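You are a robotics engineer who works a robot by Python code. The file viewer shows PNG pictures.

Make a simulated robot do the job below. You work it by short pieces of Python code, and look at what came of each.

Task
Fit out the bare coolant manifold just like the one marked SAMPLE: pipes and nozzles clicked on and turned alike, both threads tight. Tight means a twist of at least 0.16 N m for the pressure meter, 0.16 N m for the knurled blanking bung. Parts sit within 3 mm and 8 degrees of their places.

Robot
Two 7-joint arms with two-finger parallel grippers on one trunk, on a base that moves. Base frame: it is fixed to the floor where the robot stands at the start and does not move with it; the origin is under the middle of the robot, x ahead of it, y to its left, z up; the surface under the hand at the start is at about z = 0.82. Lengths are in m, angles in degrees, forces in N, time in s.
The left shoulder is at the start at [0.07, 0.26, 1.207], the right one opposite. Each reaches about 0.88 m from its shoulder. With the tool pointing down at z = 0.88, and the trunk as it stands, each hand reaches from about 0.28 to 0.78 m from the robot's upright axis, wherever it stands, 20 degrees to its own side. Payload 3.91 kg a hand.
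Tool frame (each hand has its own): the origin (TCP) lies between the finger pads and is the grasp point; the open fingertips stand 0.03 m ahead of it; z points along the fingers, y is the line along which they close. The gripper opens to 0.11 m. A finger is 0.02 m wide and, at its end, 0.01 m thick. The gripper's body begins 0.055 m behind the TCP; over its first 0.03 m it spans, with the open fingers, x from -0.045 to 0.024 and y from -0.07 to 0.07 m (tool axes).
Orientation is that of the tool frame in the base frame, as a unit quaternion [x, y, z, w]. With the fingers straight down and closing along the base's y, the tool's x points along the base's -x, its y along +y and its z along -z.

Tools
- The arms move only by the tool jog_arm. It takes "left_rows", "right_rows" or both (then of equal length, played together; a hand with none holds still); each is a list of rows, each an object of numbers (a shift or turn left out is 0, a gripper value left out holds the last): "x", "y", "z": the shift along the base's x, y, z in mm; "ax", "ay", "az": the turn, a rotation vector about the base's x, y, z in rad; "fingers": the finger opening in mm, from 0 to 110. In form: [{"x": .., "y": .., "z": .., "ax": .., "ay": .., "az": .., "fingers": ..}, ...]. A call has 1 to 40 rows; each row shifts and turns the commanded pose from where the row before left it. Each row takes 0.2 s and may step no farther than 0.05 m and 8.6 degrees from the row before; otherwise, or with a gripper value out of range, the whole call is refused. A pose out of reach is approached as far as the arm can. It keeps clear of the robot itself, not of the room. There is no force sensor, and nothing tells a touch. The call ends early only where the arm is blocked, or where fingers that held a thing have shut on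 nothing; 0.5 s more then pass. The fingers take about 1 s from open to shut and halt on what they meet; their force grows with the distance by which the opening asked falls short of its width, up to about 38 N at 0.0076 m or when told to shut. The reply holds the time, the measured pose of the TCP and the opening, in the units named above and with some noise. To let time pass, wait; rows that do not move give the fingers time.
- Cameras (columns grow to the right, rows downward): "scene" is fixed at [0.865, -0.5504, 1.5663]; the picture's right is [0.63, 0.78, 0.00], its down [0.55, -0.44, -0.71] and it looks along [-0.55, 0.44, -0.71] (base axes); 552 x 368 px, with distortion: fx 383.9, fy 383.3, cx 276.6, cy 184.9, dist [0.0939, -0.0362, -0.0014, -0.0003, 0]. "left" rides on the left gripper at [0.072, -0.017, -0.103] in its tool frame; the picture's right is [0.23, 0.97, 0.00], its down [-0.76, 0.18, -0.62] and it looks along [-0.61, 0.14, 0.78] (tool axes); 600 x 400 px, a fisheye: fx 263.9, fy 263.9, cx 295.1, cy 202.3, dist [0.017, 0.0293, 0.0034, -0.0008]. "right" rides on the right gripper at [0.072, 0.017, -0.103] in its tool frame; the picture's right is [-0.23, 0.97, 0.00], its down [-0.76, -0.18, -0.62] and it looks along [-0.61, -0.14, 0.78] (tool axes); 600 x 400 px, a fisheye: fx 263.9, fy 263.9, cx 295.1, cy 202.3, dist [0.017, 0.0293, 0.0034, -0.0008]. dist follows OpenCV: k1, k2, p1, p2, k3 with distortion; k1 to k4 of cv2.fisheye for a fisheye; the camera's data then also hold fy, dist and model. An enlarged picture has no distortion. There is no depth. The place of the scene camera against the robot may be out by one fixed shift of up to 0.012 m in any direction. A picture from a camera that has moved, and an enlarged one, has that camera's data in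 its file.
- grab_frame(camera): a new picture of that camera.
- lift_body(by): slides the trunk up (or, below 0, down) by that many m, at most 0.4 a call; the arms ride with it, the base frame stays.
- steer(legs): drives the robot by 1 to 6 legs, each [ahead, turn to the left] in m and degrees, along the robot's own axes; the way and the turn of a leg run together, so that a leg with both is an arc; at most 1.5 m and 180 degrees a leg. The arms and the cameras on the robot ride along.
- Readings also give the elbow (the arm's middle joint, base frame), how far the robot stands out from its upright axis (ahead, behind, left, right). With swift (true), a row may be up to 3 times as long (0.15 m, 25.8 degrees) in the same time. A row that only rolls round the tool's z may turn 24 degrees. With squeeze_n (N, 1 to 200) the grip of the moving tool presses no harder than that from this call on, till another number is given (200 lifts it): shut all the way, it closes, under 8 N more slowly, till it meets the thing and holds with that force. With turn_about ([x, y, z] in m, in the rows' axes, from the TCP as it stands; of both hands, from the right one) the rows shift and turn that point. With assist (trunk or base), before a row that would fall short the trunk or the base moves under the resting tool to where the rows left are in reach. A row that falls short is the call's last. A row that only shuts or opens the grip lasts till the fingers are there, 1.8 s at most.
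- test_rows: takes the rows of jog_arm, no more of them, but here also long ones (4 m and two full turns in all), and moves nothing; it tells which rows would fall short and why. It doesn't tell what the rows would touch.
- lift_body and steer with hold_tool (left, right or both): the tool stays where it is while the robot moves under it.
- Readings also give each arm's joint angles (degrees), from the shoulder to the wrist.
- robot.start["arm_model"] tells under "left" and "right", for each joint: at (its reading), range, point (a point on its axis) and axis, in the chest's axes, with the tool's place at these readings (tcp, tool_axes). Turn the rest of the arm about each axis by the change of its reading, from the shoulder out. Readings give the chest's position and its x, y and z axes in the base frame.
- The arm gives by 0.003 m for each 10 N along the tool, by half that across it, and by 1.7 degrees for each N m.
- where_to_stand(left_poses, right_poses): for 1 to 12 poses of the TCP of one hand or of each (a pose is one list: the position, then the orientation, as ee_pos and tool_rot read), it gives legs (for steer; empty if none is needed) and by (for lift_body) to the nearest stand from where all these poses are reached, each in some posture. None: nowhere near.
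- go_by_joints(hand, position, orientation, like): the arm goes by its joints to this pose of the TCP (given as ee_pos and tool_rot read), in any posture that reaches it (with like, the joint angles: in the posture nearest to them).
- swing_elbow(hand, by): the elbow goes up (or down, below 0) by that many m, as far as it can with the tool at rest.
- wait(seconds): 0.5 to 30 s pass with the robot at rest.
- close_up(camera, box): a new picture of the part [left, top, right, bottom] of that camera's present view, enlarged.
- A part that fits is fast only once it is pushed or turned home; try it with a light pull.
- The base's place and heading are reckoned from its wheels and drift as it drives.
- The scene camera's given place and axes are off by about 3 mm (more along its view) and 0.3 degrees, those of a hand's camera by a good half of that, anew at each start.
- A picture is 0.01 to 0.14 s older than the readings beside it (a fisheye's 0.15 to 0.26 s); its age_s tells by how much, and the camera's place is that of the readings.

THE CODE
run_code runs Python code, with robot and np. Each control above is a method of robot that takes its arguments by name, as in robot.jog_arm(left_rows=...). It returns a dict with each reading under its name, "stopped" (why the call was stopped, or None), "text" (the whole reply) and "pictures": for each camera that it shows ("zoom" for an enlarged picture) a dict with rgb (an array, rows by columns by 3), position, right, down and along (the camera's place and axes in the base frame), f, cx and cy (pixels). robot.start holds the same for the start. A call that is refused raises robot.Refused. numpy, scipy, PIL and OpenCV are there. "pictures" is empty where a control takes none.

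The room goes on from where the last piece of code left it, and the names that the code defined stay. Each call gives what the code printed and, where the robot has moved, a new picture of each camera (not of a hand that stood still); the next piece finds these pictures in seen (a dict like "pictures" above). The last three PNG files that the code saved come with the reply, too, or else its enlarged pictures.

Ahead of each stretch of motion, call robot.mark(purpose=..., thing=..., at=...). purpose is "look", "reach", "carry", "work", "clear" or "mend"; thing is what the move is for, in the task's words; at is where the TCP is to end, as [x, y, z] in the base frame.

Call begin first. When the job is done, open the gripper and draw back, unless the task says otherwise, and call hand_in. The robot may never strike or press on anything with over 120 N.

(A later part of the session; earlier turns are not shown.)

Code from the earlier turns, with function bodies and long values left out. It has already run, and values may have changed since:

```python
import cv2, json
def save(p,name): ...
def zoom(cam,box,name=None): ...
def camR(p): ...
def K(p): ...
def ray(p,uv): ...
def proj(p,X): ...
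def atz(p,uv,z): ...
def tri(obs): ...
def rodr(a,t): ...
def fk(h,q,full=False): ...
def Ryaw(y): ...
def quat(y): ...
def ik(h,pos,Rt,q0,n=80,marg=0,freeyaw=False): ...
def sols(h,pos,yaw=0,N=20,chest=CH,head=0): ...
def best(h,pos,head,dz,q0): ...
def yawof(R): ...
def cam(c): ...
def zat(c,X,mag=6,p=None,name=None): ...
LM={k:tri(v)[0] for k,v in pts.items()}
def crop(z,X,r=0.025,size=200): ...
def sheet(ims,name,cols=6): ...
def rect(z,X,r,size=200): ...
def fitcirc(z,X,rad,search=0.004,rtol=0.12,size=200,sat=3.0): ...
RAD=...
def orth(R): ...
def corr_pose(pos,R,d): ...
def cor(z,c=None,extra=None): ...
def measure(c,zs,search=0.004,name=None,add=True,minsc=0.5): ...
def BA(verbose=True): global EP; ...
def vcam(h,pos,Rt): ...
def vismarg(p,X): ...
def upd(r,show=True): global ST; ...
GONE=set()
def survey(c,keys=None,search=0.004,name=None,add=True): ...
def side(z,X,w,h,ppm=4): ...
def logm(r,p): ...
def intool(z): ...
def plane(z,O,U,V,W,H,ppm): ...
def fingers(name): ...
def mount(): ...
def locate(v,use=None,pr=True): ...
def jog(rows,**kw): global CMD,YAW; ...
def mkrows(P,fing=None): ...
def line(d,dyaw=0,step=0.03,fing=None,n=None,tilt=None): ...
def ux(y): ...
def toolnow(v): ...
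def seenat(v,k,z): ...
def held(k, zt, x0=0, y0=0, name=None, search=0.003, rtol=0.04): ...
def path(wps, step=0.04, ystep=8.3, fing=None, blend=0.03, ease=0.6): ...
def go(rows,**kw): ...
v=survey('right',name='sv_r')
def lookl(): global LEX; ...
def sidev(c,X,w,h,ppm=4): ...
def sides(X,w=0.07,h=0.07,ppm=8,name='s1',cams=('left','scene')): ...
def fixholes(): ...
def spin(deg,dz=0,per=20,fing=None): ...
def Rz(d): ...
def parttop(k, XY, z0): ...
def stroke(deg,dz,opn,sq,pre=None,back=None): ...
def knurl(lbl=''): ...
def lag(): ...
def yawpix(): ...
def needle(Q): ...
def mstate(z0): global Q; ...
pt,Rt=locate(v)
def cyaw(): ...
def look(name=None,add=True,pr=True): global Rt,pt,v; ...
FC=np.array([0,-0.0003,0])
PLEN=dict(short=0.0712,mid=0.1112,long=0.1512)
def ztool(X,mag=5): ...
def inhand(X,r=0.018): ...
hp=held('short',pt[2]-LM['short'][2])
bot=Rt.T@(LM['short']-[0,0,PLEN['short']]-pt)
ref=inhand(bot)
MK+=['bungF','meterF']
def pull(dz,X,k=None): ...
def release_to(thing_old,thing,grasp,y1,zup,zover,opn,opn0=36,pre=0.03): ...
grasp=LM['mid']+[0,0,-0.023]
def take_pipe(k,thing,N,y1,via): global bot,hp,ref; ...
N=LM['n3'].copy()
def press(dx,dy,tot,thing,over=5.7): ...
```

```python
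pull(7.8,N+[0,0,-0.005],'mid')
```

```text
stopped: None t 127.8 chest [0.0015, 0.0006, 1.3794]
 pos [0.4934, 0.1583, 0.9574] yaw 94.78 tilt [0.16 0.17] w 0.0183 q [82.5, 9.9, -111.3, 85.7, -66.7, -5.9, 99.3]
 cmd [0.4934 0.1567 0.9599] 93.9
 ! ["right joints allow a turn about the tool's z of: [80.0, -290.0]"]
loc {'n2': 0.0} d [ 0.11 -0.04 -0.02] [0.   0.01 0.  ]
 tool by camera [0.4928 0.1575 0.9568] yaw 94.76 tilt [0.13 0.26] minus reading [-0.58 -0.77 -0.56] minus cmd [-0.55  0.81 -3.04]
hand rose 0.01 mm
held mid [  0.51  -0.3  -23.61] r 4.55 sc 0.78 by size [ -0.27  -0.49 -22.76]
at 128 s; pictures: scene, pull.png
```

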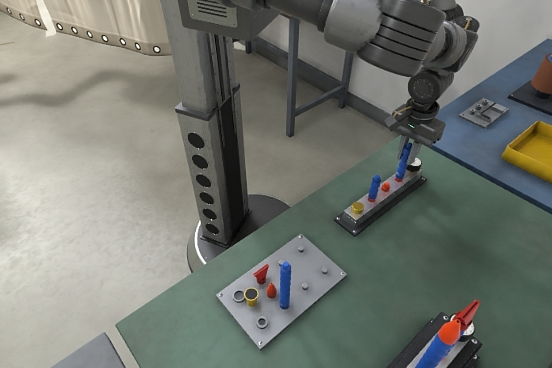

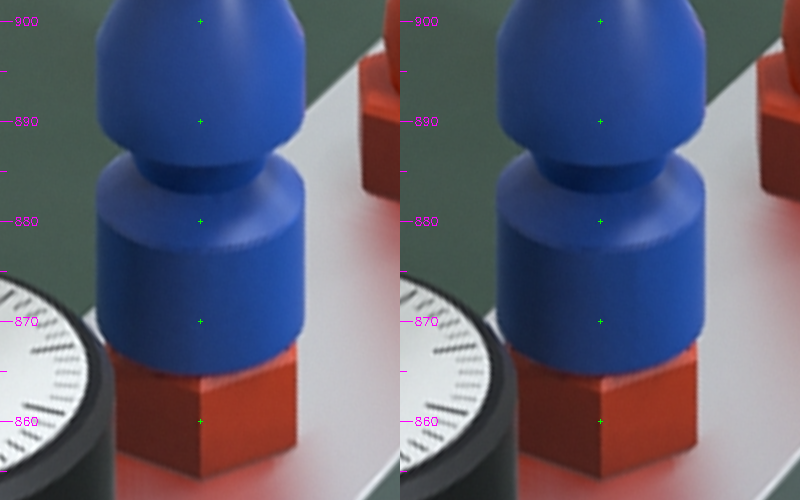

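```python
GONE.add('n3');LM['midF']=LM['n3']+[0,0,0.1112-0.012];RAD['midF']=0.0046
grasp=LM['long']+[0,0,-0.023]
release_to('middle-length pipe','long pipe',grasp,92.,1.032,1.035,36,pre=0.027)
assert 'long' in v['obs'] and np.linalg.norm(seenat(v,'long',LM['long'][2])-LM['long'])<0.0005
N=LM['n2'].copy();MK.append('shortF')
take_pipe('long','long pipe',N,95.,[[0.553,0.10]])
```

```text
[[ 0.493  0.158  0.957 94.765]
 [ 0.493  0.158  0.974 94.765]
 [ 0.493  0.158  1.005 94.765]
 [ 0.496  0.14   1.032 94.656]
 [ 0.502  0.103  1.032 94.432]
 [ 0.508  0.066  1.033 94.207]
 [ 0.515  0.03   1.033 93.983]
 [ 0.521 -0.007  1.033 93.758]
 [ 0.527 -0.044  1.033 93.534]
 [ 0.534 -0.08   1.034 93.309]
 [ 0.54  -0.117  1.034 93.085]
 [ 0.546 -0.154  1.034 92.86 ]
 [ 0.552 -0.191  1.034 92.636]
 [ 0.559 -0.227  1.035 92.412]
 [ 0.565 -0.264  1.035 92.187]
 [ 0.57  -0.294  1.021 92.004]
 [ 0.57  -0.295  0.995 92.   ]
 [ 0.57  -0.295  0.984 92.   ]]
stopped: None t 128.6 chest [0.0012, 0.0004, 1.3795]
 pos [0.4942, 0.1582, 0.9591] yaw 94.78 tilt [-0.08 -0.08] w 0.0364 q [82.7, 9.7, -111.3, 85.3, -67.1, -5.3, 99.2]
 cmd [0.4934 0.1567 0.9599] 93.9
 ! ["right joints allow a turn about the tool's z of: [80.0, -290.0]"]
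stopped: None t 132.8 chest [0.001, 0.0001, 1.382]
 pos [0.5714, -0.2934, 0.9884] yaw 91.94 tilt [-0.16 -0.  ] w 0.0364 q [89.7, 76.3, -119.2, 106.9, -61.6, -8.2, 54.4]
 cmd [ 0.5708 -0.2954  0.987 ] 91.1
 ! ["right joints allow a turn about the tool's z of: [110.0, -230.0]"]
loc {'screwB': 0.01, 'screwC': 0.01, 'screwD': 0.02, 'peg1': 0.02, 'peg2': 0.01, 'flare': 0.02, 'cone': 0.06, 'long': 0.02} d [ 1.7  -0.08 -0.85] [0.01 0.01 0.12]
 tool by camera [ 0.5695 -0.294   0.9871] yaw 92.16 tilt [-0.08  0.1 ] minus reading [-1.88 -0.56 -1.28] minus cmd [-1.24  1.42  0.13]
[ 0.692  -0.6033 -3.1702]
stopped: None t 134.6 chest [0.0007, -0.0, 1.382]
 pos [0.5721, -0.2939, 0.9567] yaw 91.94 tilt [-0.16 -0.  ] w 0.0183 q [84.9, 74.4, -120.0, 103.6, -56.2, -9.0, 52.8]
 cmd [ 0.5712 -0.296   0.9568] 91.1
 ! ["right joints allow a turn about the tool's z of: [120.0, -230.0]"]
loc {'screwB': 0.05, 'screwD': 0.02, 'peg1': 0.04, 'peg2': 0.07, 'flare': 0.03, 'cone': 0.04} d [ 1.94  0.61 -0.15] [ 0.05 -0.01  0.12]
 tool by camera [ 0.5705 -0.2947  0.9569] yaw 92.17 tilt [-0.14  0.07] minus reading [-1.56 -0.81  0.25] minus cmd [-0.62  1.29  0.13]
held long [  0.15  -0.29 -23.  ] r 4.57 sc 0.74 by size [ -0.26  -0.39 -22.54]
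bottom in tool [  0.0226  -0.2885 128.1985]
[[ 0.571 -0.295  0.957 92.171]
 [ 0.571 -0.295  0.97  92.171]
 [ 0.571 -0.295  0.994 92.171]
 [ 0.57  -0.289  1.022 92.212]
 [ 0.569 -0.262  1.029 92.403]
 [ 0.568 -0.234  1.03  92.608]
 [ 0.567 -0.205  1.031 92.813]
 [ 0.565 -0.176  1.032 93.018]
 [ 0.564 -0.148  1.033 93.223]
 [ 0.563 -0.119  1.034 93.429]
 [ 0.561 -0.091  1.034 93.634]
 [ 0.56  -0.062  1.035 93.839]
 [ 0.559 -0.033  1.036 94.044]
 [ 0.558 -0.005  1.037 94.249]
 [ 0.556  0.024  1.038 94.455]
 [ 0.555  0.053  1.039 94.66 ]
 [ 0.553  0.081  1.04  94.865]
 [ 0.535  0.1    1.04  94.996]
 [ 0.506  0.102  1.039 95.   ]
 [ 0.495  0.102  1.025 95.   ]
 [ 0.495  0.102  1.016 95.   ]]
stopped: None t 139.3 chest [0.0013, 0.0002, 1.374]
 pos [0.4951, 0.1026, 1.0162] yaw 94.94 tilt [ 0.17 -0.15] w 0.0183 q [90.2, 18.9, -110.4, 102.4, -70.2, -4.3, 105.8]
 cmd [0.4957 0.1008 1.0161] 93.9
 ! ["right joints allow a turn about the tool's z of: [70.0, -290.0]"]
loc {'shortF': 0.0} d [0.04 0.01 0.01] [-0.  0.  0.]
 tool by camera [0.4938 0.1015 1.0166] yaw 94.96 tilt [ 0.22 -0.12] minus reading [-1.29 -1.07  0.38] minus cmd [-1.86  0.68  0.46]
held long [  0.16  -0.28 -23.  ] r 4.57 sc 0.77 by size [ -0.26  -0.38 -22.54]
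bottom - nipple top [-0.7585 -0.8822  6.3344]
at 139 s; pictures: scene, right, sv_r.png, ih.png, s1.png
```

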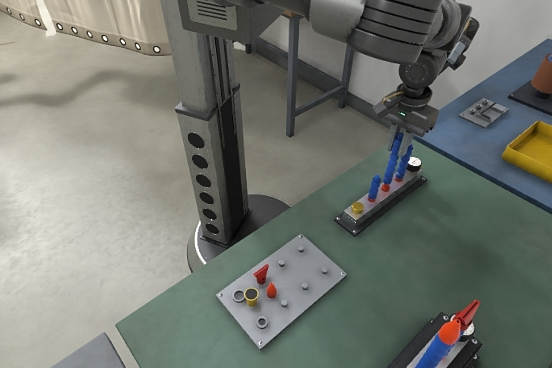

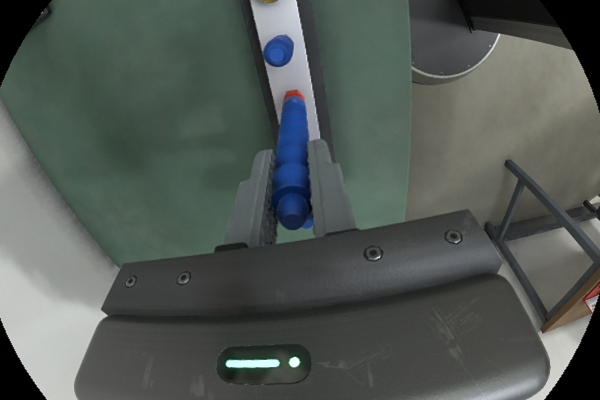

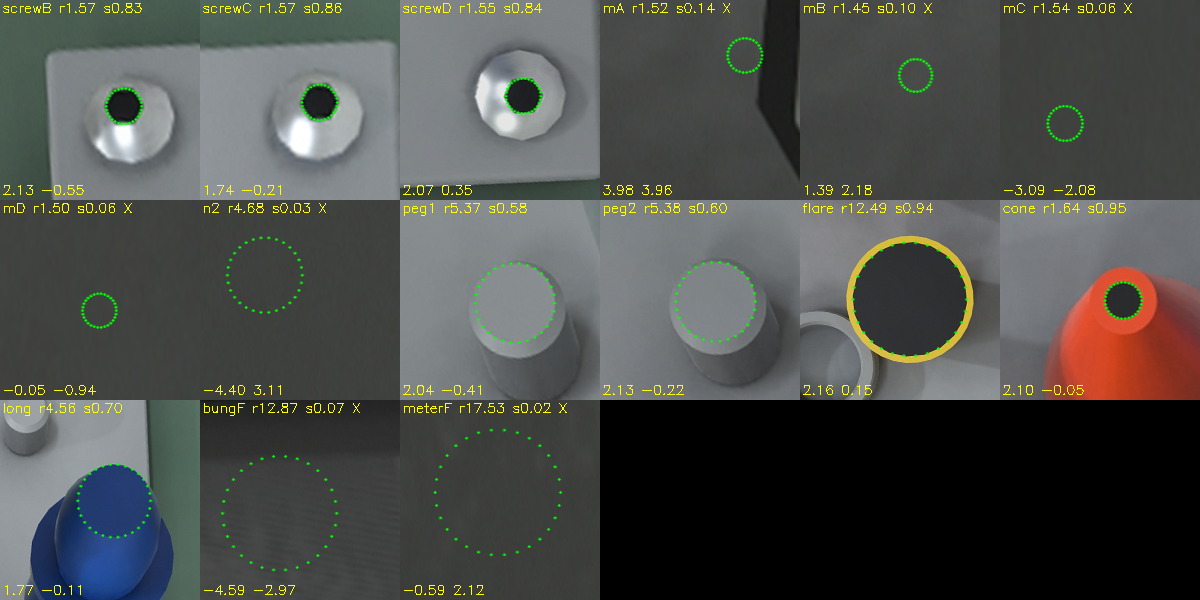

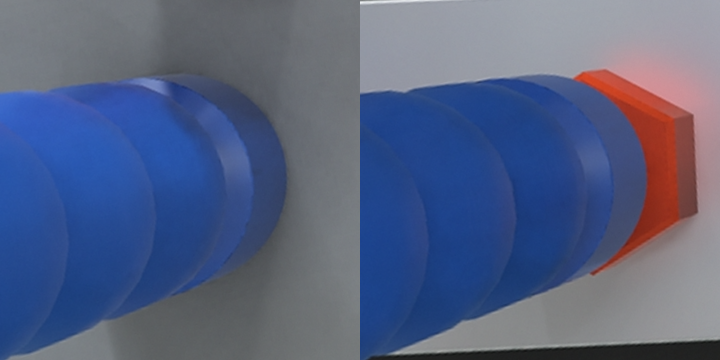

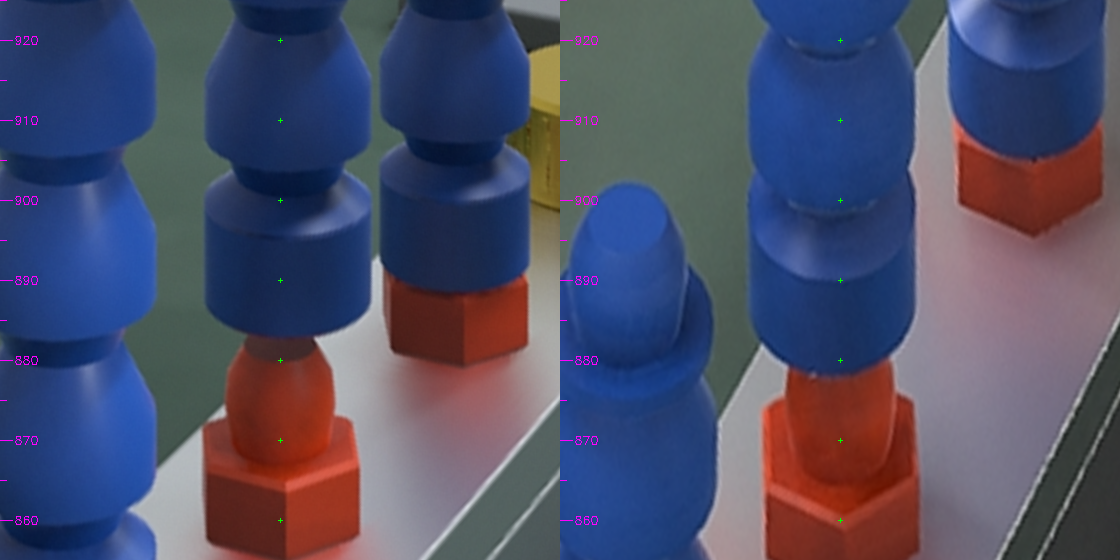

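```python
press(0.76,0.8,17.7,'long pipe')
held('long',hp[2]);print('bottom - nipple top',(pt+Rt@bot-N)*1000)
sides(N+[0,0,0.008])
if (pt+Rt@bot-N)[2]<-0.0105: pull(7.8,N+[0,0,-0.005],'long')
```

```text
stopped: None t 141.4 chest [-0.0016, -0.0012, 1.3734]
 pos [0.4958, 0.1022, 0.9982] yaw 94.94 tilt [ 0.09 -0.24] w 0.0183 q [88.1, 18.6, -111.0, 100.0, -69.1, -5.4, 103.8]
 cmd [0.4964 0.1016 0.9927] 93.9
 ! ["right joints allow a turn about the tool's z of: [70.0, -280.0]"]
loc {'shortF': 0.02} d [ 1.13 -0.21 -0.04] [0.01 0.06 0.04]
 tool by camera [0.495  0.1022 0.9992] yaw 94.97 tilt [0.08 0.02] minus reading [-0.84  0.04  1.03] minus cmd [-1.47  0.59  6.51]
held long [  0.16  -0.27 -23.  ] r 4.57 sc 0.73 by size [ -0.26  -0.38 -22.54]
bottom - nipple top [  0.0913   0.1352 -11.018 ]
stopped: None t 142.7 chest [-0.001, -0.0003, 1.3745]
 pos [0.4959, 0.1022, 0.9982] yaw 94.94 tilt [ 0.01 -0.16] w 0.0183 q [88.2, 18.6, -110.8, 100.5, -69.3, -5.6, 104.2]
 cmd [0.4964 0.1016 1.0005] 93.9
 ! ["right joints allow a turn about the tool's z of: [70.0, -280.0]"]
loc {'shortF': 0.02} d [ 1.11 -0.24 -0.06] [0.01 0.06 0.04]
 tool by camera [0.495  0.1023 0.9992] yaw 94.95 tilt [0.05 0.  ] minus reading [-0.87  0.08  1.  ] minus cmd [-1.41  0.63 -1.32]
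hand rose -0.03 mm
held long [  0.15  -0.28 -23.  ] r 4.57 sc 0.73 by size [ -0.27  -0.39 -22.54]
at 143 s; pictures: scene, right, s1.png, pull.png
```

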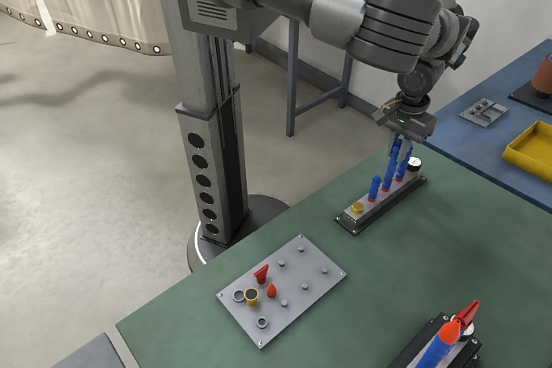

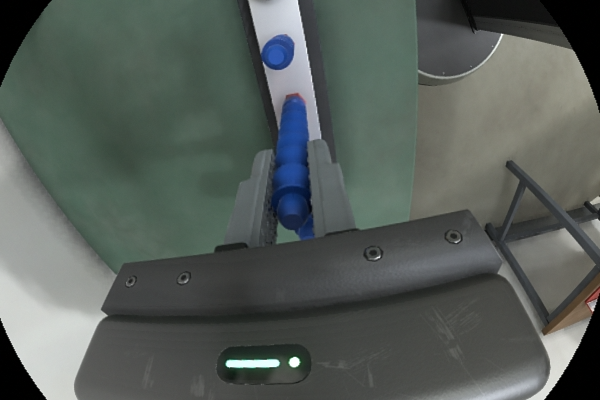

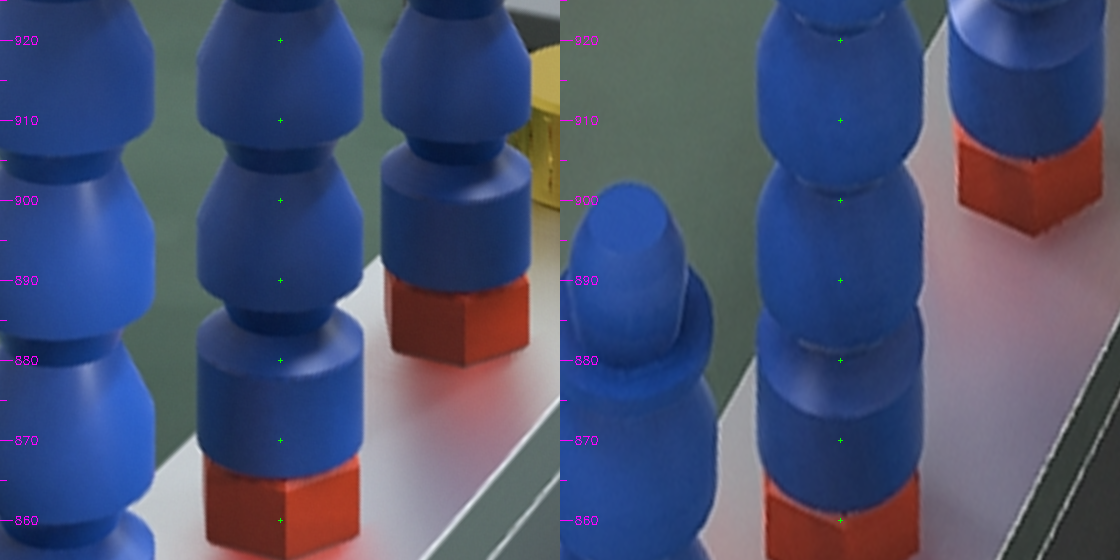

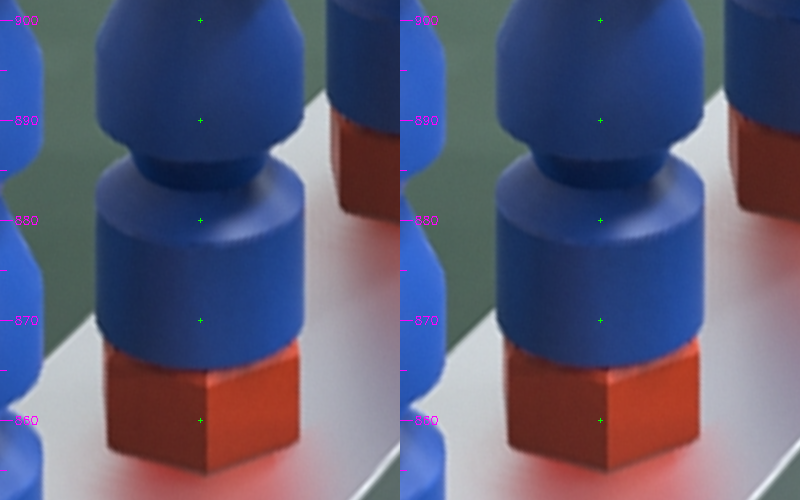

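```python
GONE.add('n2');LM['longF']=LM['n2']+[0,0,0.1512-0.012];RAD['longF']=0.0046
grasp=LM['flare']+[0,0,0.016]
release_to('long pipe','flared nozzle',grasp,97.,1.072,0.945,42,pre=0.027)
print(seenat(v,'flare',LM['flare'][2])-LM['flare'])
vs=survey('scene',['shortF','midF','longF','bungF','meterF','mA','mB','screwA','screwB','screwC','screwD'],name='sv_s')
vl=survey('left',['shortF','midF','longF','bungF','meterF','mA','mC','mD','screwB','screwC','peg1','peg2'],name='sv_l',search=0.006)
BA(False);pt,Rt=locate(v)
for a,b in (('shortF','n1'),('longF','n2'),('midF','n3')): print(a,(LM[a]-LM[b])*1000)
```

```text
[[ 0.495  0.102  0.999 94.952]
 [ 0.495  0.102  1.017 94.952]
 [ 0.495  0.102  1.05  94.952]
 [ 0.497  0.076  1.064 95.074]
 [ 0.499  0.038  1.054 95.247]
 [ 0.502  0.     1.043 95.42 ]
 [ 0.504 -0.037  1.032 95.594]
 [ 0.506 -0.075  1.021 95.767]
 [ 0.509 -0.113  1.011 95.94 ]
 [ 0.511 -0.151  1.    96.113]
 [ 0.513 -0.188  0.989 96.286]
 [ 0.516 -0.226  0.979 96.459]
 [ 0.518 -0.264  0.968 96.633]
 [ 0.521 -0.302  0.957 96.806]
 [ 0.523 -0.338  0.943 96.972]
 [ 0.523 -0.344  0.917 97.   ]
 [ 0.523 -0.344  0.905 97.   ]]
stopped: None t 143.3 chest [-0.0013, -0.0002, 1.3746]
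 pos [0.4955, 0.1038, 0.9996] yaw 94.94 tilt [ 0. -0.] w 0.0366 q [88.3, 18.7, -110.8, 100.4, -69.3, -5.4, 104.2]
 cmd [0.4964 0.1016 1.0005] 93.9
 ! ["right joints allow a turn about the tool's z of: [70.0, -280.0]"]
stopped: None t 147.0 chest [-0.0003, -0.0008, 1.3735]
 pos [0.5256, -0.3434, 0.9063] yaw 96.97 tilt [-0.16 -0.01] w 0.0424 q [79.8, 79.7, -126.3, 104.9, -45.3, -12.4, 41.7]
 cmd [ 0.5248 -0.3445  0.9065] 96.0
 ! ["right joints allow a turn about the tool's z of: [130.0, -210.0]"]
loc {'screwA': 0.05, 'screwD': 0.03, 'flare': 0.02, 'cone': 0.02} d [-0.09  0.3  -0.61] [-0.    0.04 -0.  ]
 tool by camera [ 0.524  -0.3441  0.907 ] yaw 97.10 tilt [-0.25  0.  ] minus reading [-1.57 -0.66  0.73] minus cmd [-0.72  0.43  0.5 ]
[-0.6882  0.1959 -1.8173]
[-0. -0.  0.]
cost 67.2 EP [0.0001 0.0002 0.0003]
scene [-2.1  -6.76 -6.43] [-0.318 -0.02  -0.418] sd [0.63 0.72 0.88]
left [-0.78 -1.46 -0.07] [-0.109 -0.16  -0.155] sd [0.66 0.63 0.77]
right [ 0.74  0.27 -0.74] [-0.036  0.03  -0.079] sd [0.2  0.46 0.57]
loc {'screwA': 0.05, 'screwD': 0.03, 'flare': 0.03, 'cone': 0.02} d [-0.73  0.14 -0.48] [ 0.    0.01 -0.02]
 tool by camera [ 0.5245 -0.3443  0.9073] yaw 97.15 tilt [-0.23 -0.01] minus reading [-1.11 -0.9   0.96] minus cmd [-0.26  0.19  0.73]
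shortF [ 0.009  -0.0806 60.1932]
longF [ -0.2903   0.4106 139.6048]
midF [-0.3295  0.4383 99.7283]
at 147 s; pictures: scene, right, sv_r.png, sv_s.png, sv_l.png
```

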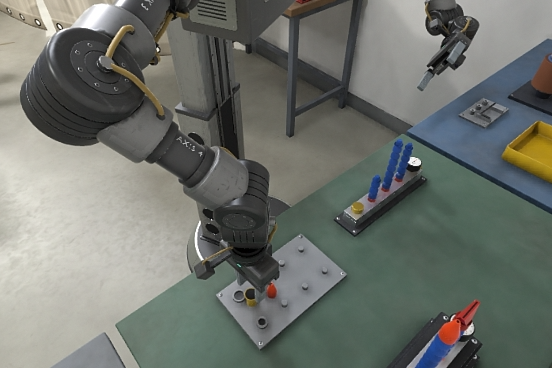

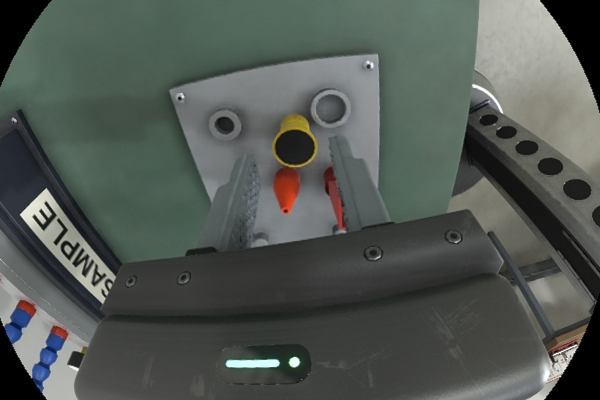

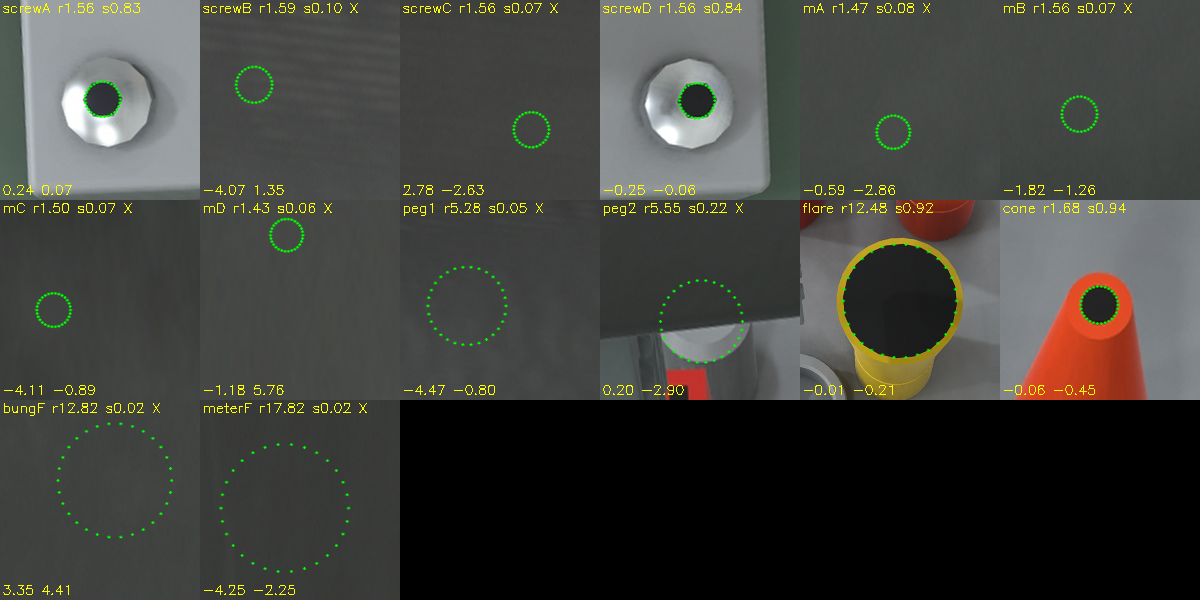

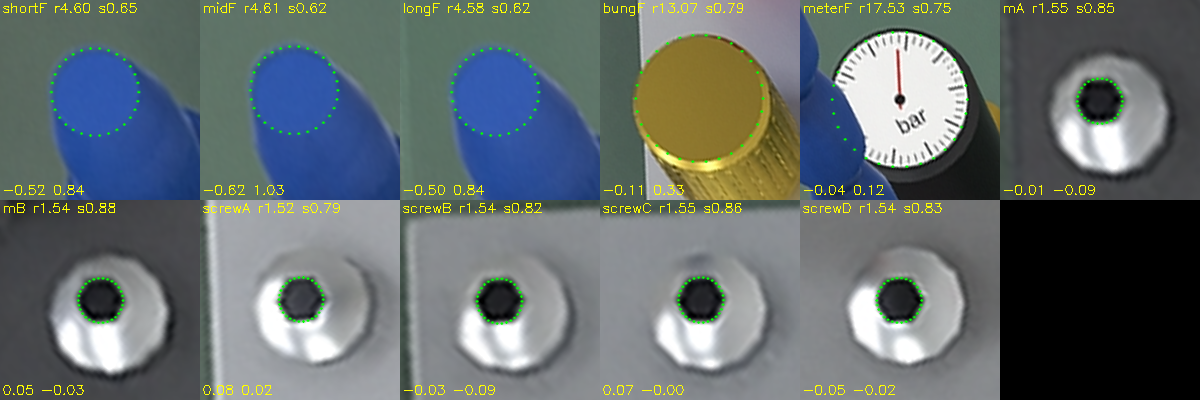

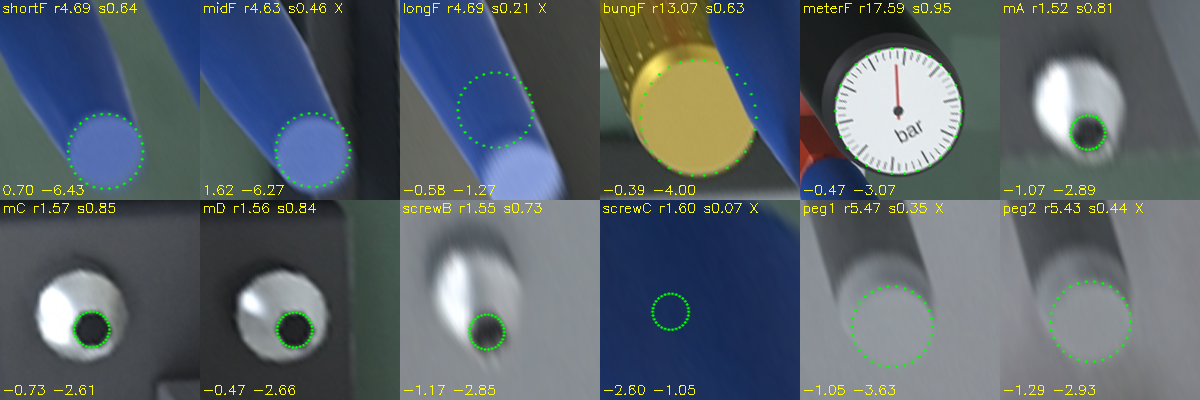

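```python
LM['midF']=LM['n3']+[0,0,0.1001];LM['longF']=LM['n2']+[0,0,0.1401];H1,H2=fixholes()
MK+=['midF','longF']
ZP=LM['short'][2]-0.072;print('plate',ZP,LM['flare'][2]-ZP,LM['cone'][2]-ZP)
grasp=LM['flare']+[0,0,0.016]
jog(line(grasp-Rt@FC-pt,0,0.014)+[dict(),dict(fingers=0),dict()],squeeze_n=200)
GONE.add('flare');look()
hp=held('flare',pt[2]-LM['flare'][2],name='h')
bot=Rt.T@(np.r_[LM['flare'][:2],ZP]-pt);bot[1]=hp[1];print(bot*1000);ref=inhand(bot)
N=LM['shortF'].copy();y0=cyaw();y1=100.
end=N+[0,0,0.006]-Ryaw(y1)@bot
rows=path([np.r_[pt,y0],np.r_[pt+[0,0,0.02],y0],np.r_[pt+[0,0,0.075],y0],np.r_[end+[0,0,0.022],y1],np.r_[end,y1]],blend=0.022,step=0.03)
print(path.P.round(3))
robot.mark(purpose='carry',thing='flared nozzle',at=(end-[0,0,0.018]).tolist())
go(rows+[dict(),dict(),dict()])
look();held('flare',hp[2]);print('bottom - ball top',(pt+Rt@bot-N)*1000)
sheet([ref,inhand(bot)],'ih.png')
sides(N+[0,0,0.012])
```

```text
plate 0.8283512687052695 0.03408647993822511 0.04207983838174312
stopped: None t 148.7 chest [0.0002, -0.0006, 1.3735]
 pos [0.5247, -0.3427, 0.8779] yaw 96.89 tilt [-0.1   0.24] w 0.026 q [74.7, 76.7, -127.0, 101.3, -39.1, -12.2, 41.0]
 cmd [ 0.5238 -0.3443  0.8777] 96.0
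 ! ["right joints allow a turn about the tool's z of: [130.0, -210.0]"]
loc {'screwA': 0.0, 'screwD': 0.01, 'cone': 0.03} d [ 0.89 -0.35  0.3 ] [ 0.03  0.05 -0.04]
 tool by camera [ 0.5233 -0.3432  0.8783] yaw 97.22 tilt [-0.16  0.21] minus reading [-1.37 -0.52  0.45] minus cmd [-0.47  1.12  0.64]
held flare [ 0.54 -0.32 15.91] r 12.53 sc 0.89 by size [ 0.74 -0.27 15.59]
[ 1.1498 -0.3206 49.9921]
[[  0.523  -0.343   0.878  97.223]
 [  0.523  -0.343   0.892  97.223]
 [  0.523  -0.343   0.917  97.223]
 [  0.523  -0.34    0.946  97.246]
 [  0.521  -0.314   0.958  97.427]
 [  0.519  -0.285   0.963  97.633]
 [  0.518  -0.256   0.968  97.839]
 [  0.516  -0.227   0.973  98.045]
 [  0.514  -0.198   0.978  98.251]
 [  0.512  -0.169   0.983  98.457]
 [  0.51   -0.14    0.988  98.663]
 [  0.508  -0.111   0.993  98.869]
 [  0.506  -0.082   0.998  99.076]
 [  0.504  -0.053   1.003  99.282]
 [  0.502  -0.024   1.008  99.488]
 [  0.5     0.005   1.013  99.694]
 [  0.498   0.034   1.018  99.901]
 [  0.497   0.048   1.007 100.   ]
 [  0.497   0.048   0.998 100.   ]]
stopped: None t 153.0 chest [0.0, 0.0006, 1.376]
 pos [0.4985, 0.0474, 0.9981] yaw 99.65 tilt [-0.18  0.15] w 0.026 q [88.6, 26.7, -112.9, 108.7, -67.8, -8.5, 98.7]
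 cmd [0.4976 0.047  0.9978] 98.8
 ! ["right joints allow a turn about the tool's z of: [70.0, -280.0]"]
loc {'mA': 0.02, 'mB': 0.02, 'bungF': 0.04} d [-0.03 -0.21 -0.1 ] [ 0.02 -0.01  0.04]
 tool by camera [0.497  0.0467 0.9994] yaw 100.02 tilt [-0.17  0.31] minus reading [-1.48 -0.69  1.29] minus cmd [-0.6  -0.31  1.55]
held flare [ 0.52 -0.32 15.91] r 12.53 sc 0.89 by size [ 0.71 -0.27 15.6 ]
bottom - ball top [-0.2811 -1.1532  6.9009]
at 153 s; pictures: scene, right, h.png, ih.png, s1.png
```

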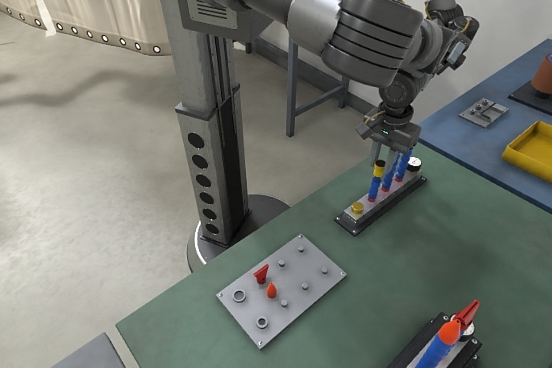

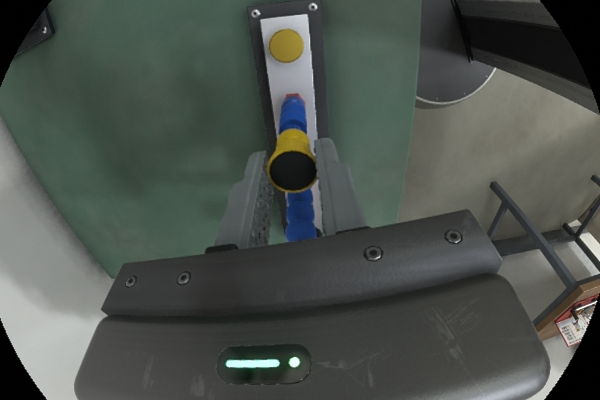

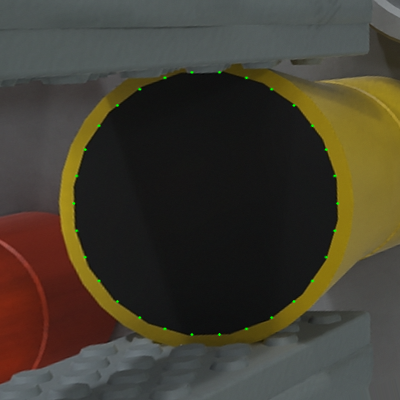

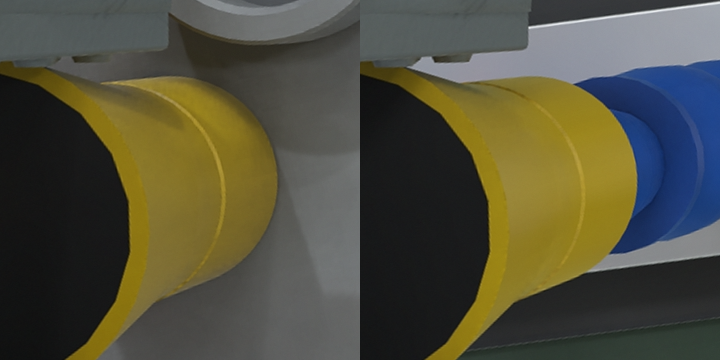

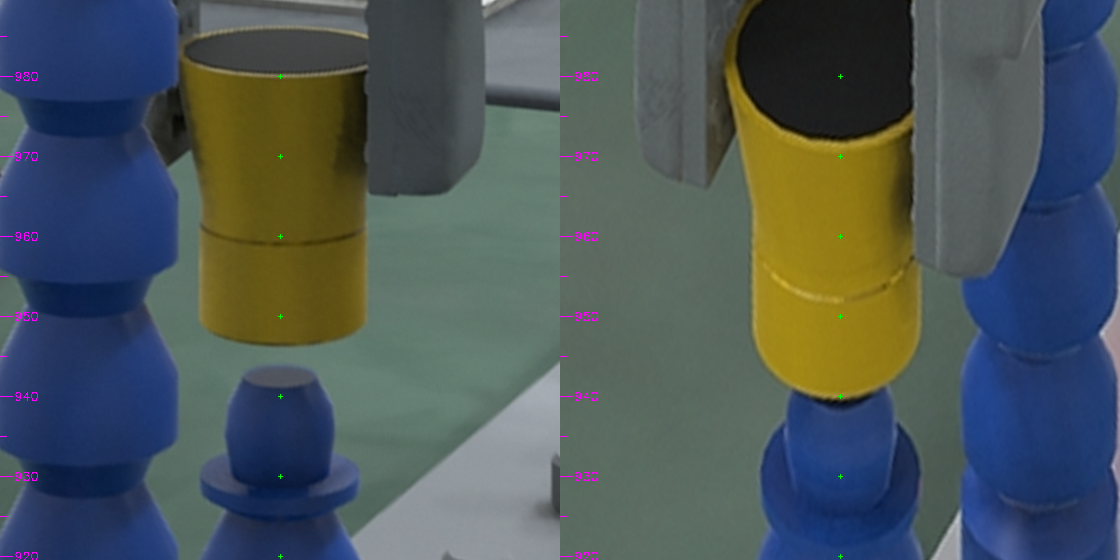

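```python
press(0.22,0.58,18.8,'flared nozzle')
held('flare',hp[2]);print('bottom - ball top',(pt+Rt@bot-N)*1000)
sheet([ref,inhand(bot)],'ih.png')
sides(N+[0,0,0.005])
```

```text
stopped: None t 155.1 chest [-0.0014, -0.0001, 1.3758]
 pos [0.4994, 0.0481, 0.9801] yaw 99.82 tilt [-0.01  0.16] w 0.026 q [86.3, 26.2, -113.3, 106.2, -66.6, -9.9, 96.7]
 cmd [0.4978 0.0476 0.9733] 98.8
 ! ["right joints allow a turn about the tool's z of: [80.0, -270.0]"]
loc {'mA': 0.05, 'mB': 0.05, 'bungF': 0.06} d [ 0.25 -0.21 -0.59] [0.03 0.05 0.  ]
 tool by camera [0.4976 0.0477 0.9798] yaw 100.03 tilt [-0.14  0.09] minus reading [-1.85 -0.36 -0.31] minus cmd [-0.28  0.14  6.45]
held flare [ 0.52 -0.31 15.91] r 12.53 sc 0.89 by size [ 0.71 -0.27 15.61]
bottom - ball top [  0.2857  -0.3137 -12.6924]
at 155 s; pictures: scene, right, ih.png, s1.png
```

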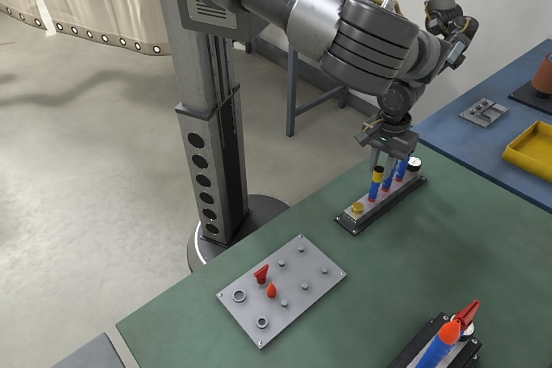

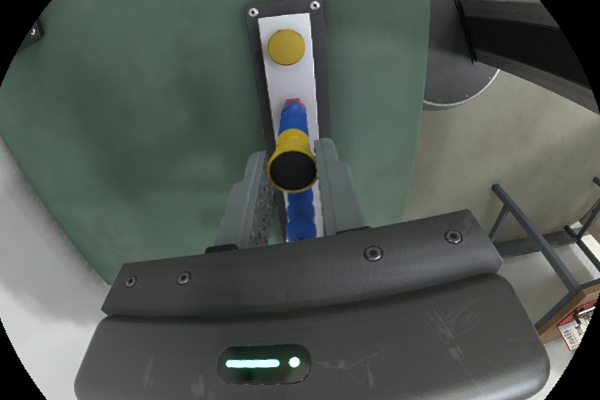

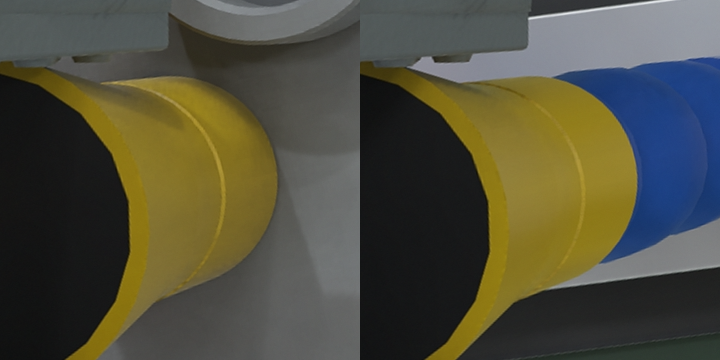

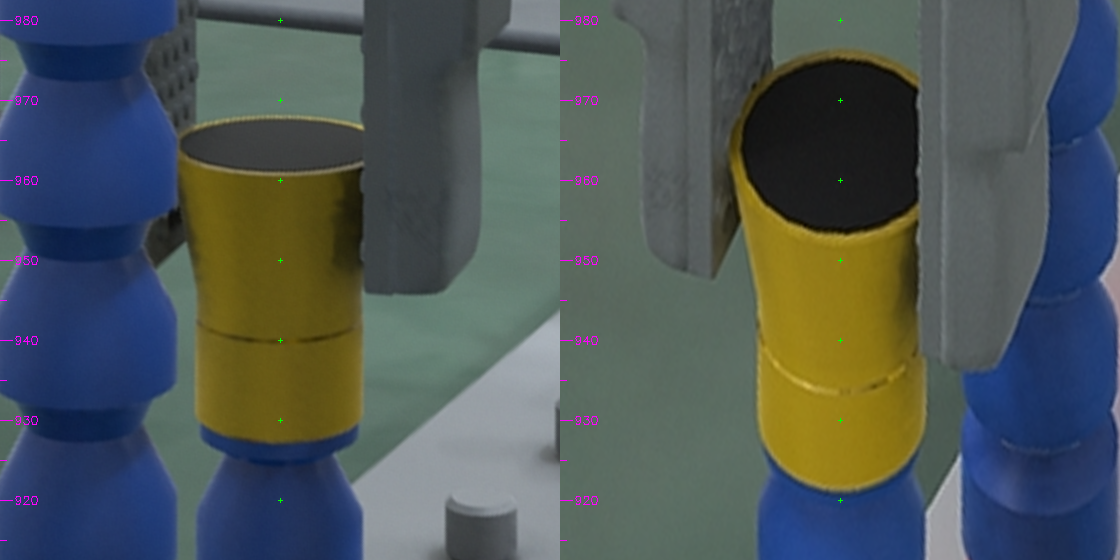

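```python
pull(7.6,N+[0,0,-0.003],'flare')
def slot(z,X,name=None):
    im=rect(z,X,0.028,560);f=im.astype(float)
    red=((f[...,0]>1.5*f[...,1])&(f[...,0]>1.5*f[...,2])&(f[...,0]>70)).astype(np.uint8)
    n,lab,st,ce=cv2.connectedComponentsWithStats(1-red)
    c=[i for i in range(1,n) if 2500<st[i,4]<15000];i=min(c,key=lambda i:np.hypot(*(ce[i]-280)))
    yy,xx=np.nonzero(lab==i);x=(xx-279.5)*1e-4;y=(279.5-yy)*1e-4
    u=np.linalg.svd(np.c_[x-x.mean(),y-y.mean()],full_matrices=False)[2][0]
    a=np.degrees(np.arctan2(u[1],u[0]))%180;P=np.array(X)+[x.mean(),y.mean(),0];l=np.ptp(np.c_[x,y]@u)
    print('slot',P,'angle %.2f length %.1f'%(a,l*1000));return P,a,im
Xf=np.array([0.495,-0.297,ZP+0.0421])
Pf,af,i1=slot(cor(zat('scene',Xf,6)),Xf)
Xs=np.array([0.829,-0.189,1.0825])
Ps,as_,i2=slot(cor(zat('scene',Xs,6)),Xs)
Xb=np.array([0.825,-0.16,0.931]);zb=cor(zat('scene',Xb,3));i3=rect(zb,Xb,0.07,560)
sheet([i1,i2,i3],'slots.png')
print('bare bar',np.degrees(np.arctan2(*(LM['n3']-LM['n1'])[1::-1])))
```

```text
stopped: None t 156.4 chest [0.0003, 0.0008, 1.376]
 pos [0.4995, 0.048, 0.9802] yaw 99.98 tilt [-0.26  0.22] w 0.026 q [86.3, 26.3, -113.2, 106.6, -66.7, -9.9, 97.0]
 cmd [0.4978 0.0476 0.9809] 98.8
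 ! ["right joints allow a turn about the tool's z of: [70.0, -280.0]"]
loc {'mA': 0.01, 'mB': 0.02, 'bungF': 0.08} d [ 0.12 -0.68 -0.22] [0.03 0.03 0.03]
 tool by camera [0.4976 0.0476 0.9802] yaw 100.05 tilt [-0.29  0.12] minus reading [-1.93 -0.35  0.03] minus cmd [-0.27  0.06 -0.7 ]
hand rose 0.44 mm
held flare [ 0.52 -0.32 15.91] r 12.53 sc 0.88 by size [ 0.7  -0.27 15.61]
slot [ 0.4949 -0.2981  0.8705] angle 92.42 length 35.5
slot [ 0.828  -0.1887  1.0825] angle 92.46 length 35.9
bare bar 92.49475719795939
at 156 s; pictures: scene, pull.png, slots.png
```

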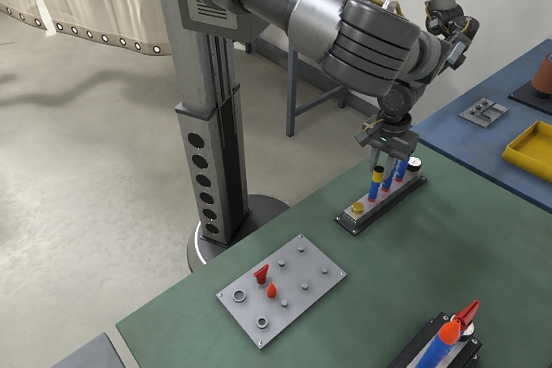

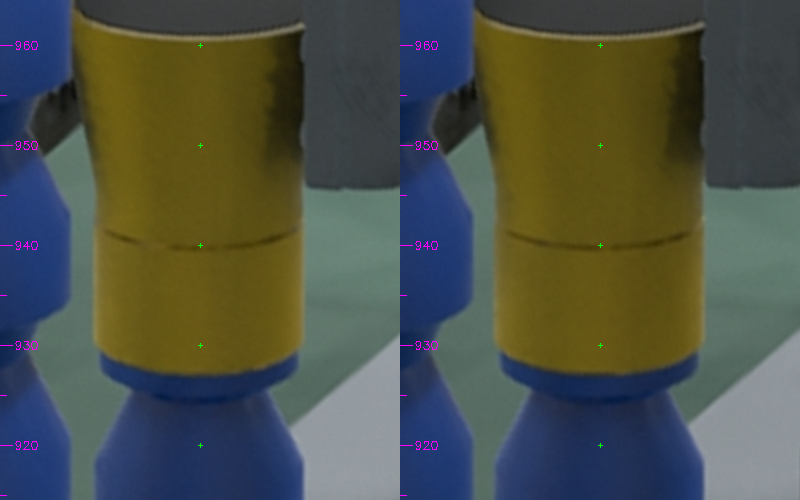

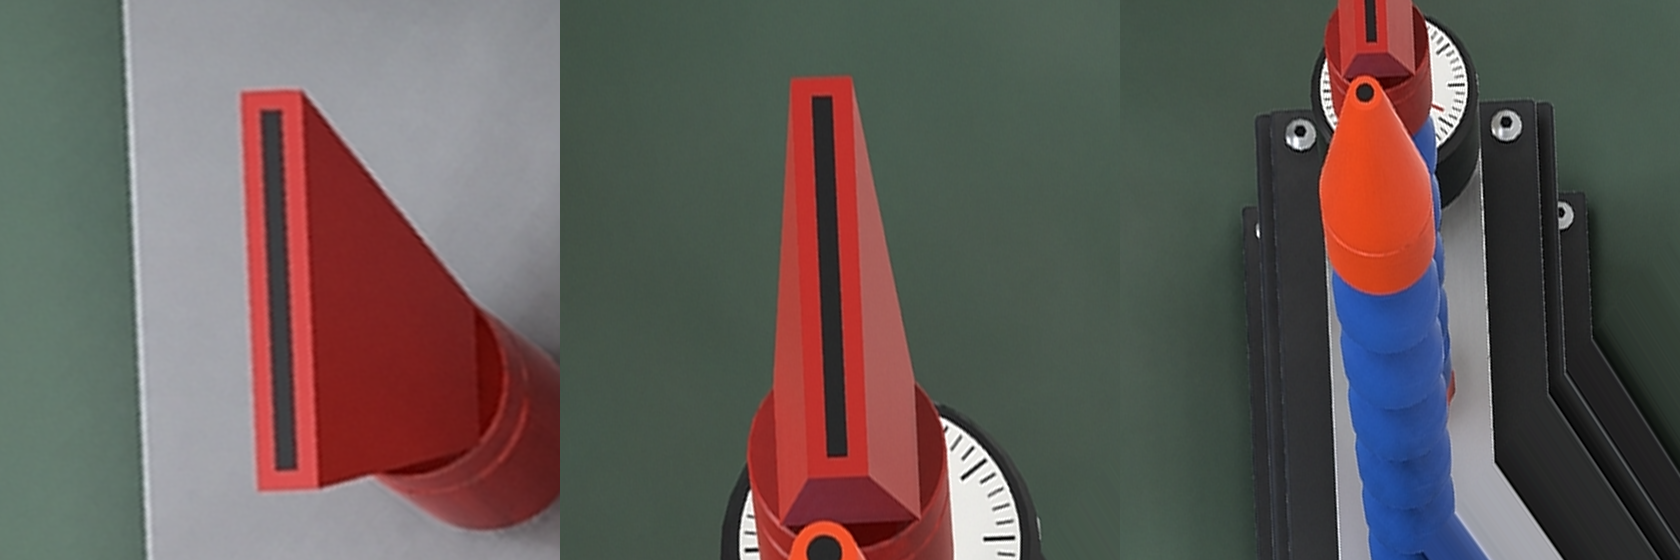

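```python
GONE.add('shortF');LM['flareF']=LM['shortF']+[0,0,0.0221];RAD['flareF']=0.0125;MK.append('flareF')
grasp=np.r_[Pf[:2],ZP+0.0335]
release_to('flared nozzle','flat nozzle',grasp,92.5,1.02,0.945,30,opn0=40,pre=0.028)
Pf2,af2,i1=slot(cor(zat('right',Pf,2.5),'right',v['d']),Pf)
```

```text
[[  0.498   0.048   0.98  100.053]
 [  0.498   0.048   0.997 100.053]
 [  0.497   0.029   1.016  99.635]
 [  0.497  -0.009   1.008  98.816]
 [  0.497  -0.046   1.     97.997]
 [  0.497  -0.084   0.991  97.179]
 [  0.496  -0.121   0.983  96.36 ]
 [  0.496  -0.159   0.975  95.541]
 [  0.496  -0.196   0.967  94.722]
 [  0.495  -0.234   0.959  93.903]
 [  0.495  -0.271   0.951  93.084]
 [  0.495  -0.298   0.928  92.503]
 [  0.495  -0.298   0.901  92.5  ]
 [  0.495  -0.298   0.89   92.5  ]]
stopped: None t 157.0 chest [-0.0007, 0.0003, 1.3761]
 pos [0.499, 0.0487, 0.9814] yaw 99.82 tilt [0.16 0.01] w 0.0401 q [86.6, 26.0, -113.2, 106.7, -67.1, -10.0, 97.5]
 cmd [0.4978 0.0476 0.9809] 98.8
 ! ["right joints allow a turn about the tool's z of: [70.0, -280.0]"]
stopped: None t 160.3 chest [0.0011, -0.0007, 1.3749]
 pos [0.4964, -0.2969, 0.8908] yaw 92.43 tilt [ 0. -0.] w 0.03 q [72.5, 75.2, -122.1, 110.6, -43.8, -19.6, 54.0]
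 cmd [ 0.4951 -0.2982  0.8906] 91.2
 ! ["right joints allow a turn about the tool's z of: [120.0, -230.0]"]
loc {'screwD': 0.03, 'cone': 0.03} d [0.71 0.38 0.01] [-0.    0.03 -0.07]
 tool by camera [ 0.4947 -0.298   0.892 ] yaw 92.58 tilt [-0.1   0.16] minus reading [-1.66 -1.07  1.16] minus cmd [-0.4  0.2  1.4]
[ 0.13   -0.1399 -2.1088]
slot [ 0.4948 -0.298   0.8705] angle 92.49 length 36.0
at 160 s; pictures: scene, right, sv_r.png
```

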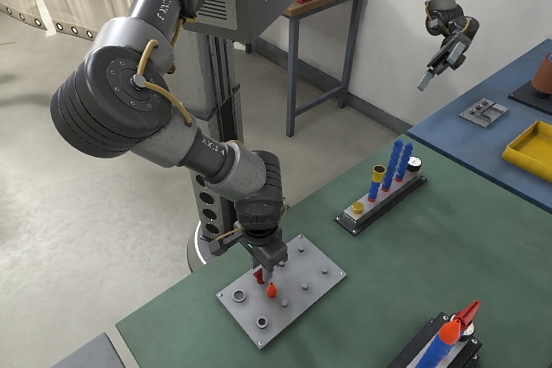

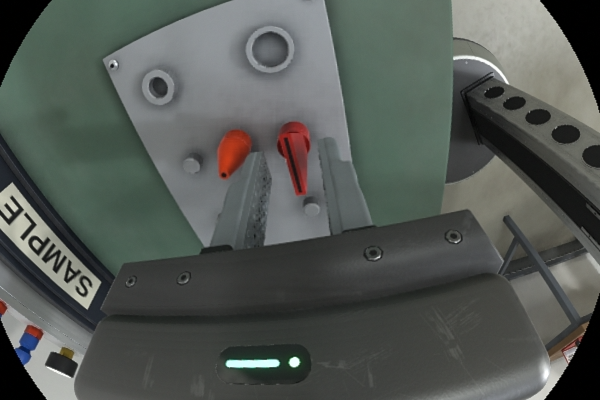

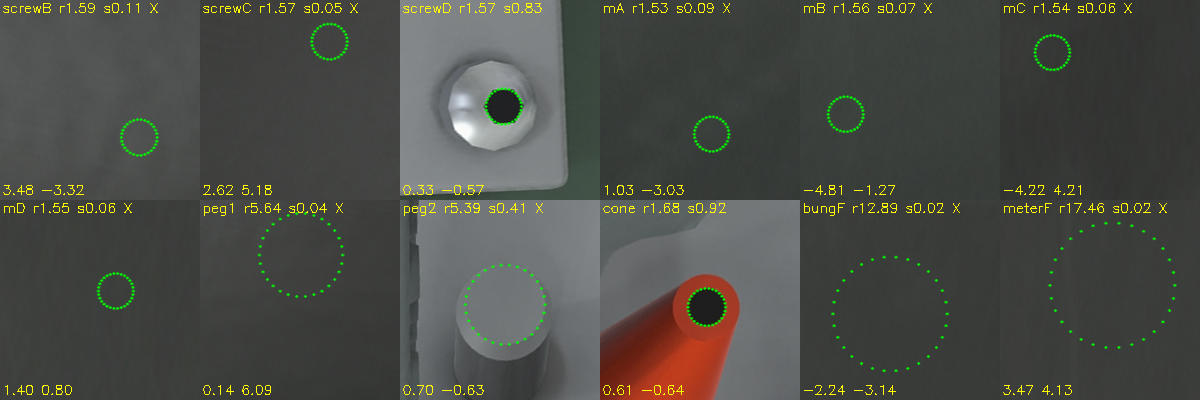

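```python
grasp=np.r_[Pf2[:2],ZP+0.0335]
jog(line(grasp-Rt@FC-pt,0,0.014)+[dict(),dict(fingers=0),dict()],squeeze_n=200)
look()
hp=Rt.T@(Pf2-pt);bot=Rt.T@(np.r_[Pf2[:2],ZP]-pt);print(hp*1000,bot*1000)
hp,a0,_=slot(ztool(hp,2.5),hp);bot[1]=hp[1];ref=inhand(bot)
a0=(a0+90)%180-90
N=LM['midF'].copy();y0=cyaw();y1=92.5+a0
end=N+[0,0,0.006]-Ryaw(y1)@bot
rows=path([np.r_[pt,y0],np.r_[pt+[0,0,0.02],y0],np.r_[pt+[0,0,0.07],y0],[0.495,0.05,1.078,y1],np.r_[end[:2],1.075,y1],np.r_[end,y1]],blend=0.022,step=0.03)
print(path.P.round(3))
robot.mark(purpose='carry',thing='flat nozzle',at=(end-[0,0,0.018]).tolist())
go(rows+[dict(),dict(),dict()])
look();slot(ztool(hp,2.5),hp);print('bottom - ball top',(pt+Rt@bot-N)*1000)
sheet([ref,inhand(bot)],'ih.png')
sides(N+[0,0,0.012])
```

```text
stopped: None t 162.0 chest [0.0008, -0.0008, 1.3749]
 pos [0.4954, -0.2973, 0.861] yaw 92.35 tilt [-0.17  0.16] w 0.02 q [67.7, 72.2, -122.5, 106.2, -38.5, -19.5, 52.3]
 cmd [ 0.4949 -0.2982  0.8604] 91.2
 ! ["right joints allow a turn about the tool's z of: [120.0, -230.0]"]
loc {'screwD': 0.02, 'cone': 0.01} d [ 0.31 -1.   -0.59] [ 0.06 -0.02  0.05]
 tool by camera [ 0.4942 -0.2984  0.8616] yaw 92.49 tilt [-0.02  0.17] minus reading [-1.19 -1.08  0.59] minus cmd [-0.73 -0.14  1.14]
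[-0.3443 -0.6416 -8.8627] [-0.2222 -0.6505 33.2371]
Traceback (most recent call last):
  File "code64", line 6, in <module>
    hp,a0,_=slot(ztool(hp,2.5),hp);bot[1]=hp[1];ref=inhand(bot)
            ~~~~^^^^^^^^^^^^^^^^^^
  File "code62", line 7, in slot
    c=[i for i in range(1,n) if 2500<st[i,4]<15000];i=min(c,key=lambda i:np.hypot(*(ce[i]-280)))
                                                      ~~~^^^^^^^^^^^^^^^^^^^^^^^^^^^^^^^^^^^^^^^
ValueError: min() iterable argument is empty
at 162 s; pictures: scene, right, 1766_zoom.png, 1767_zoom.png, 1769_zoom.png
```

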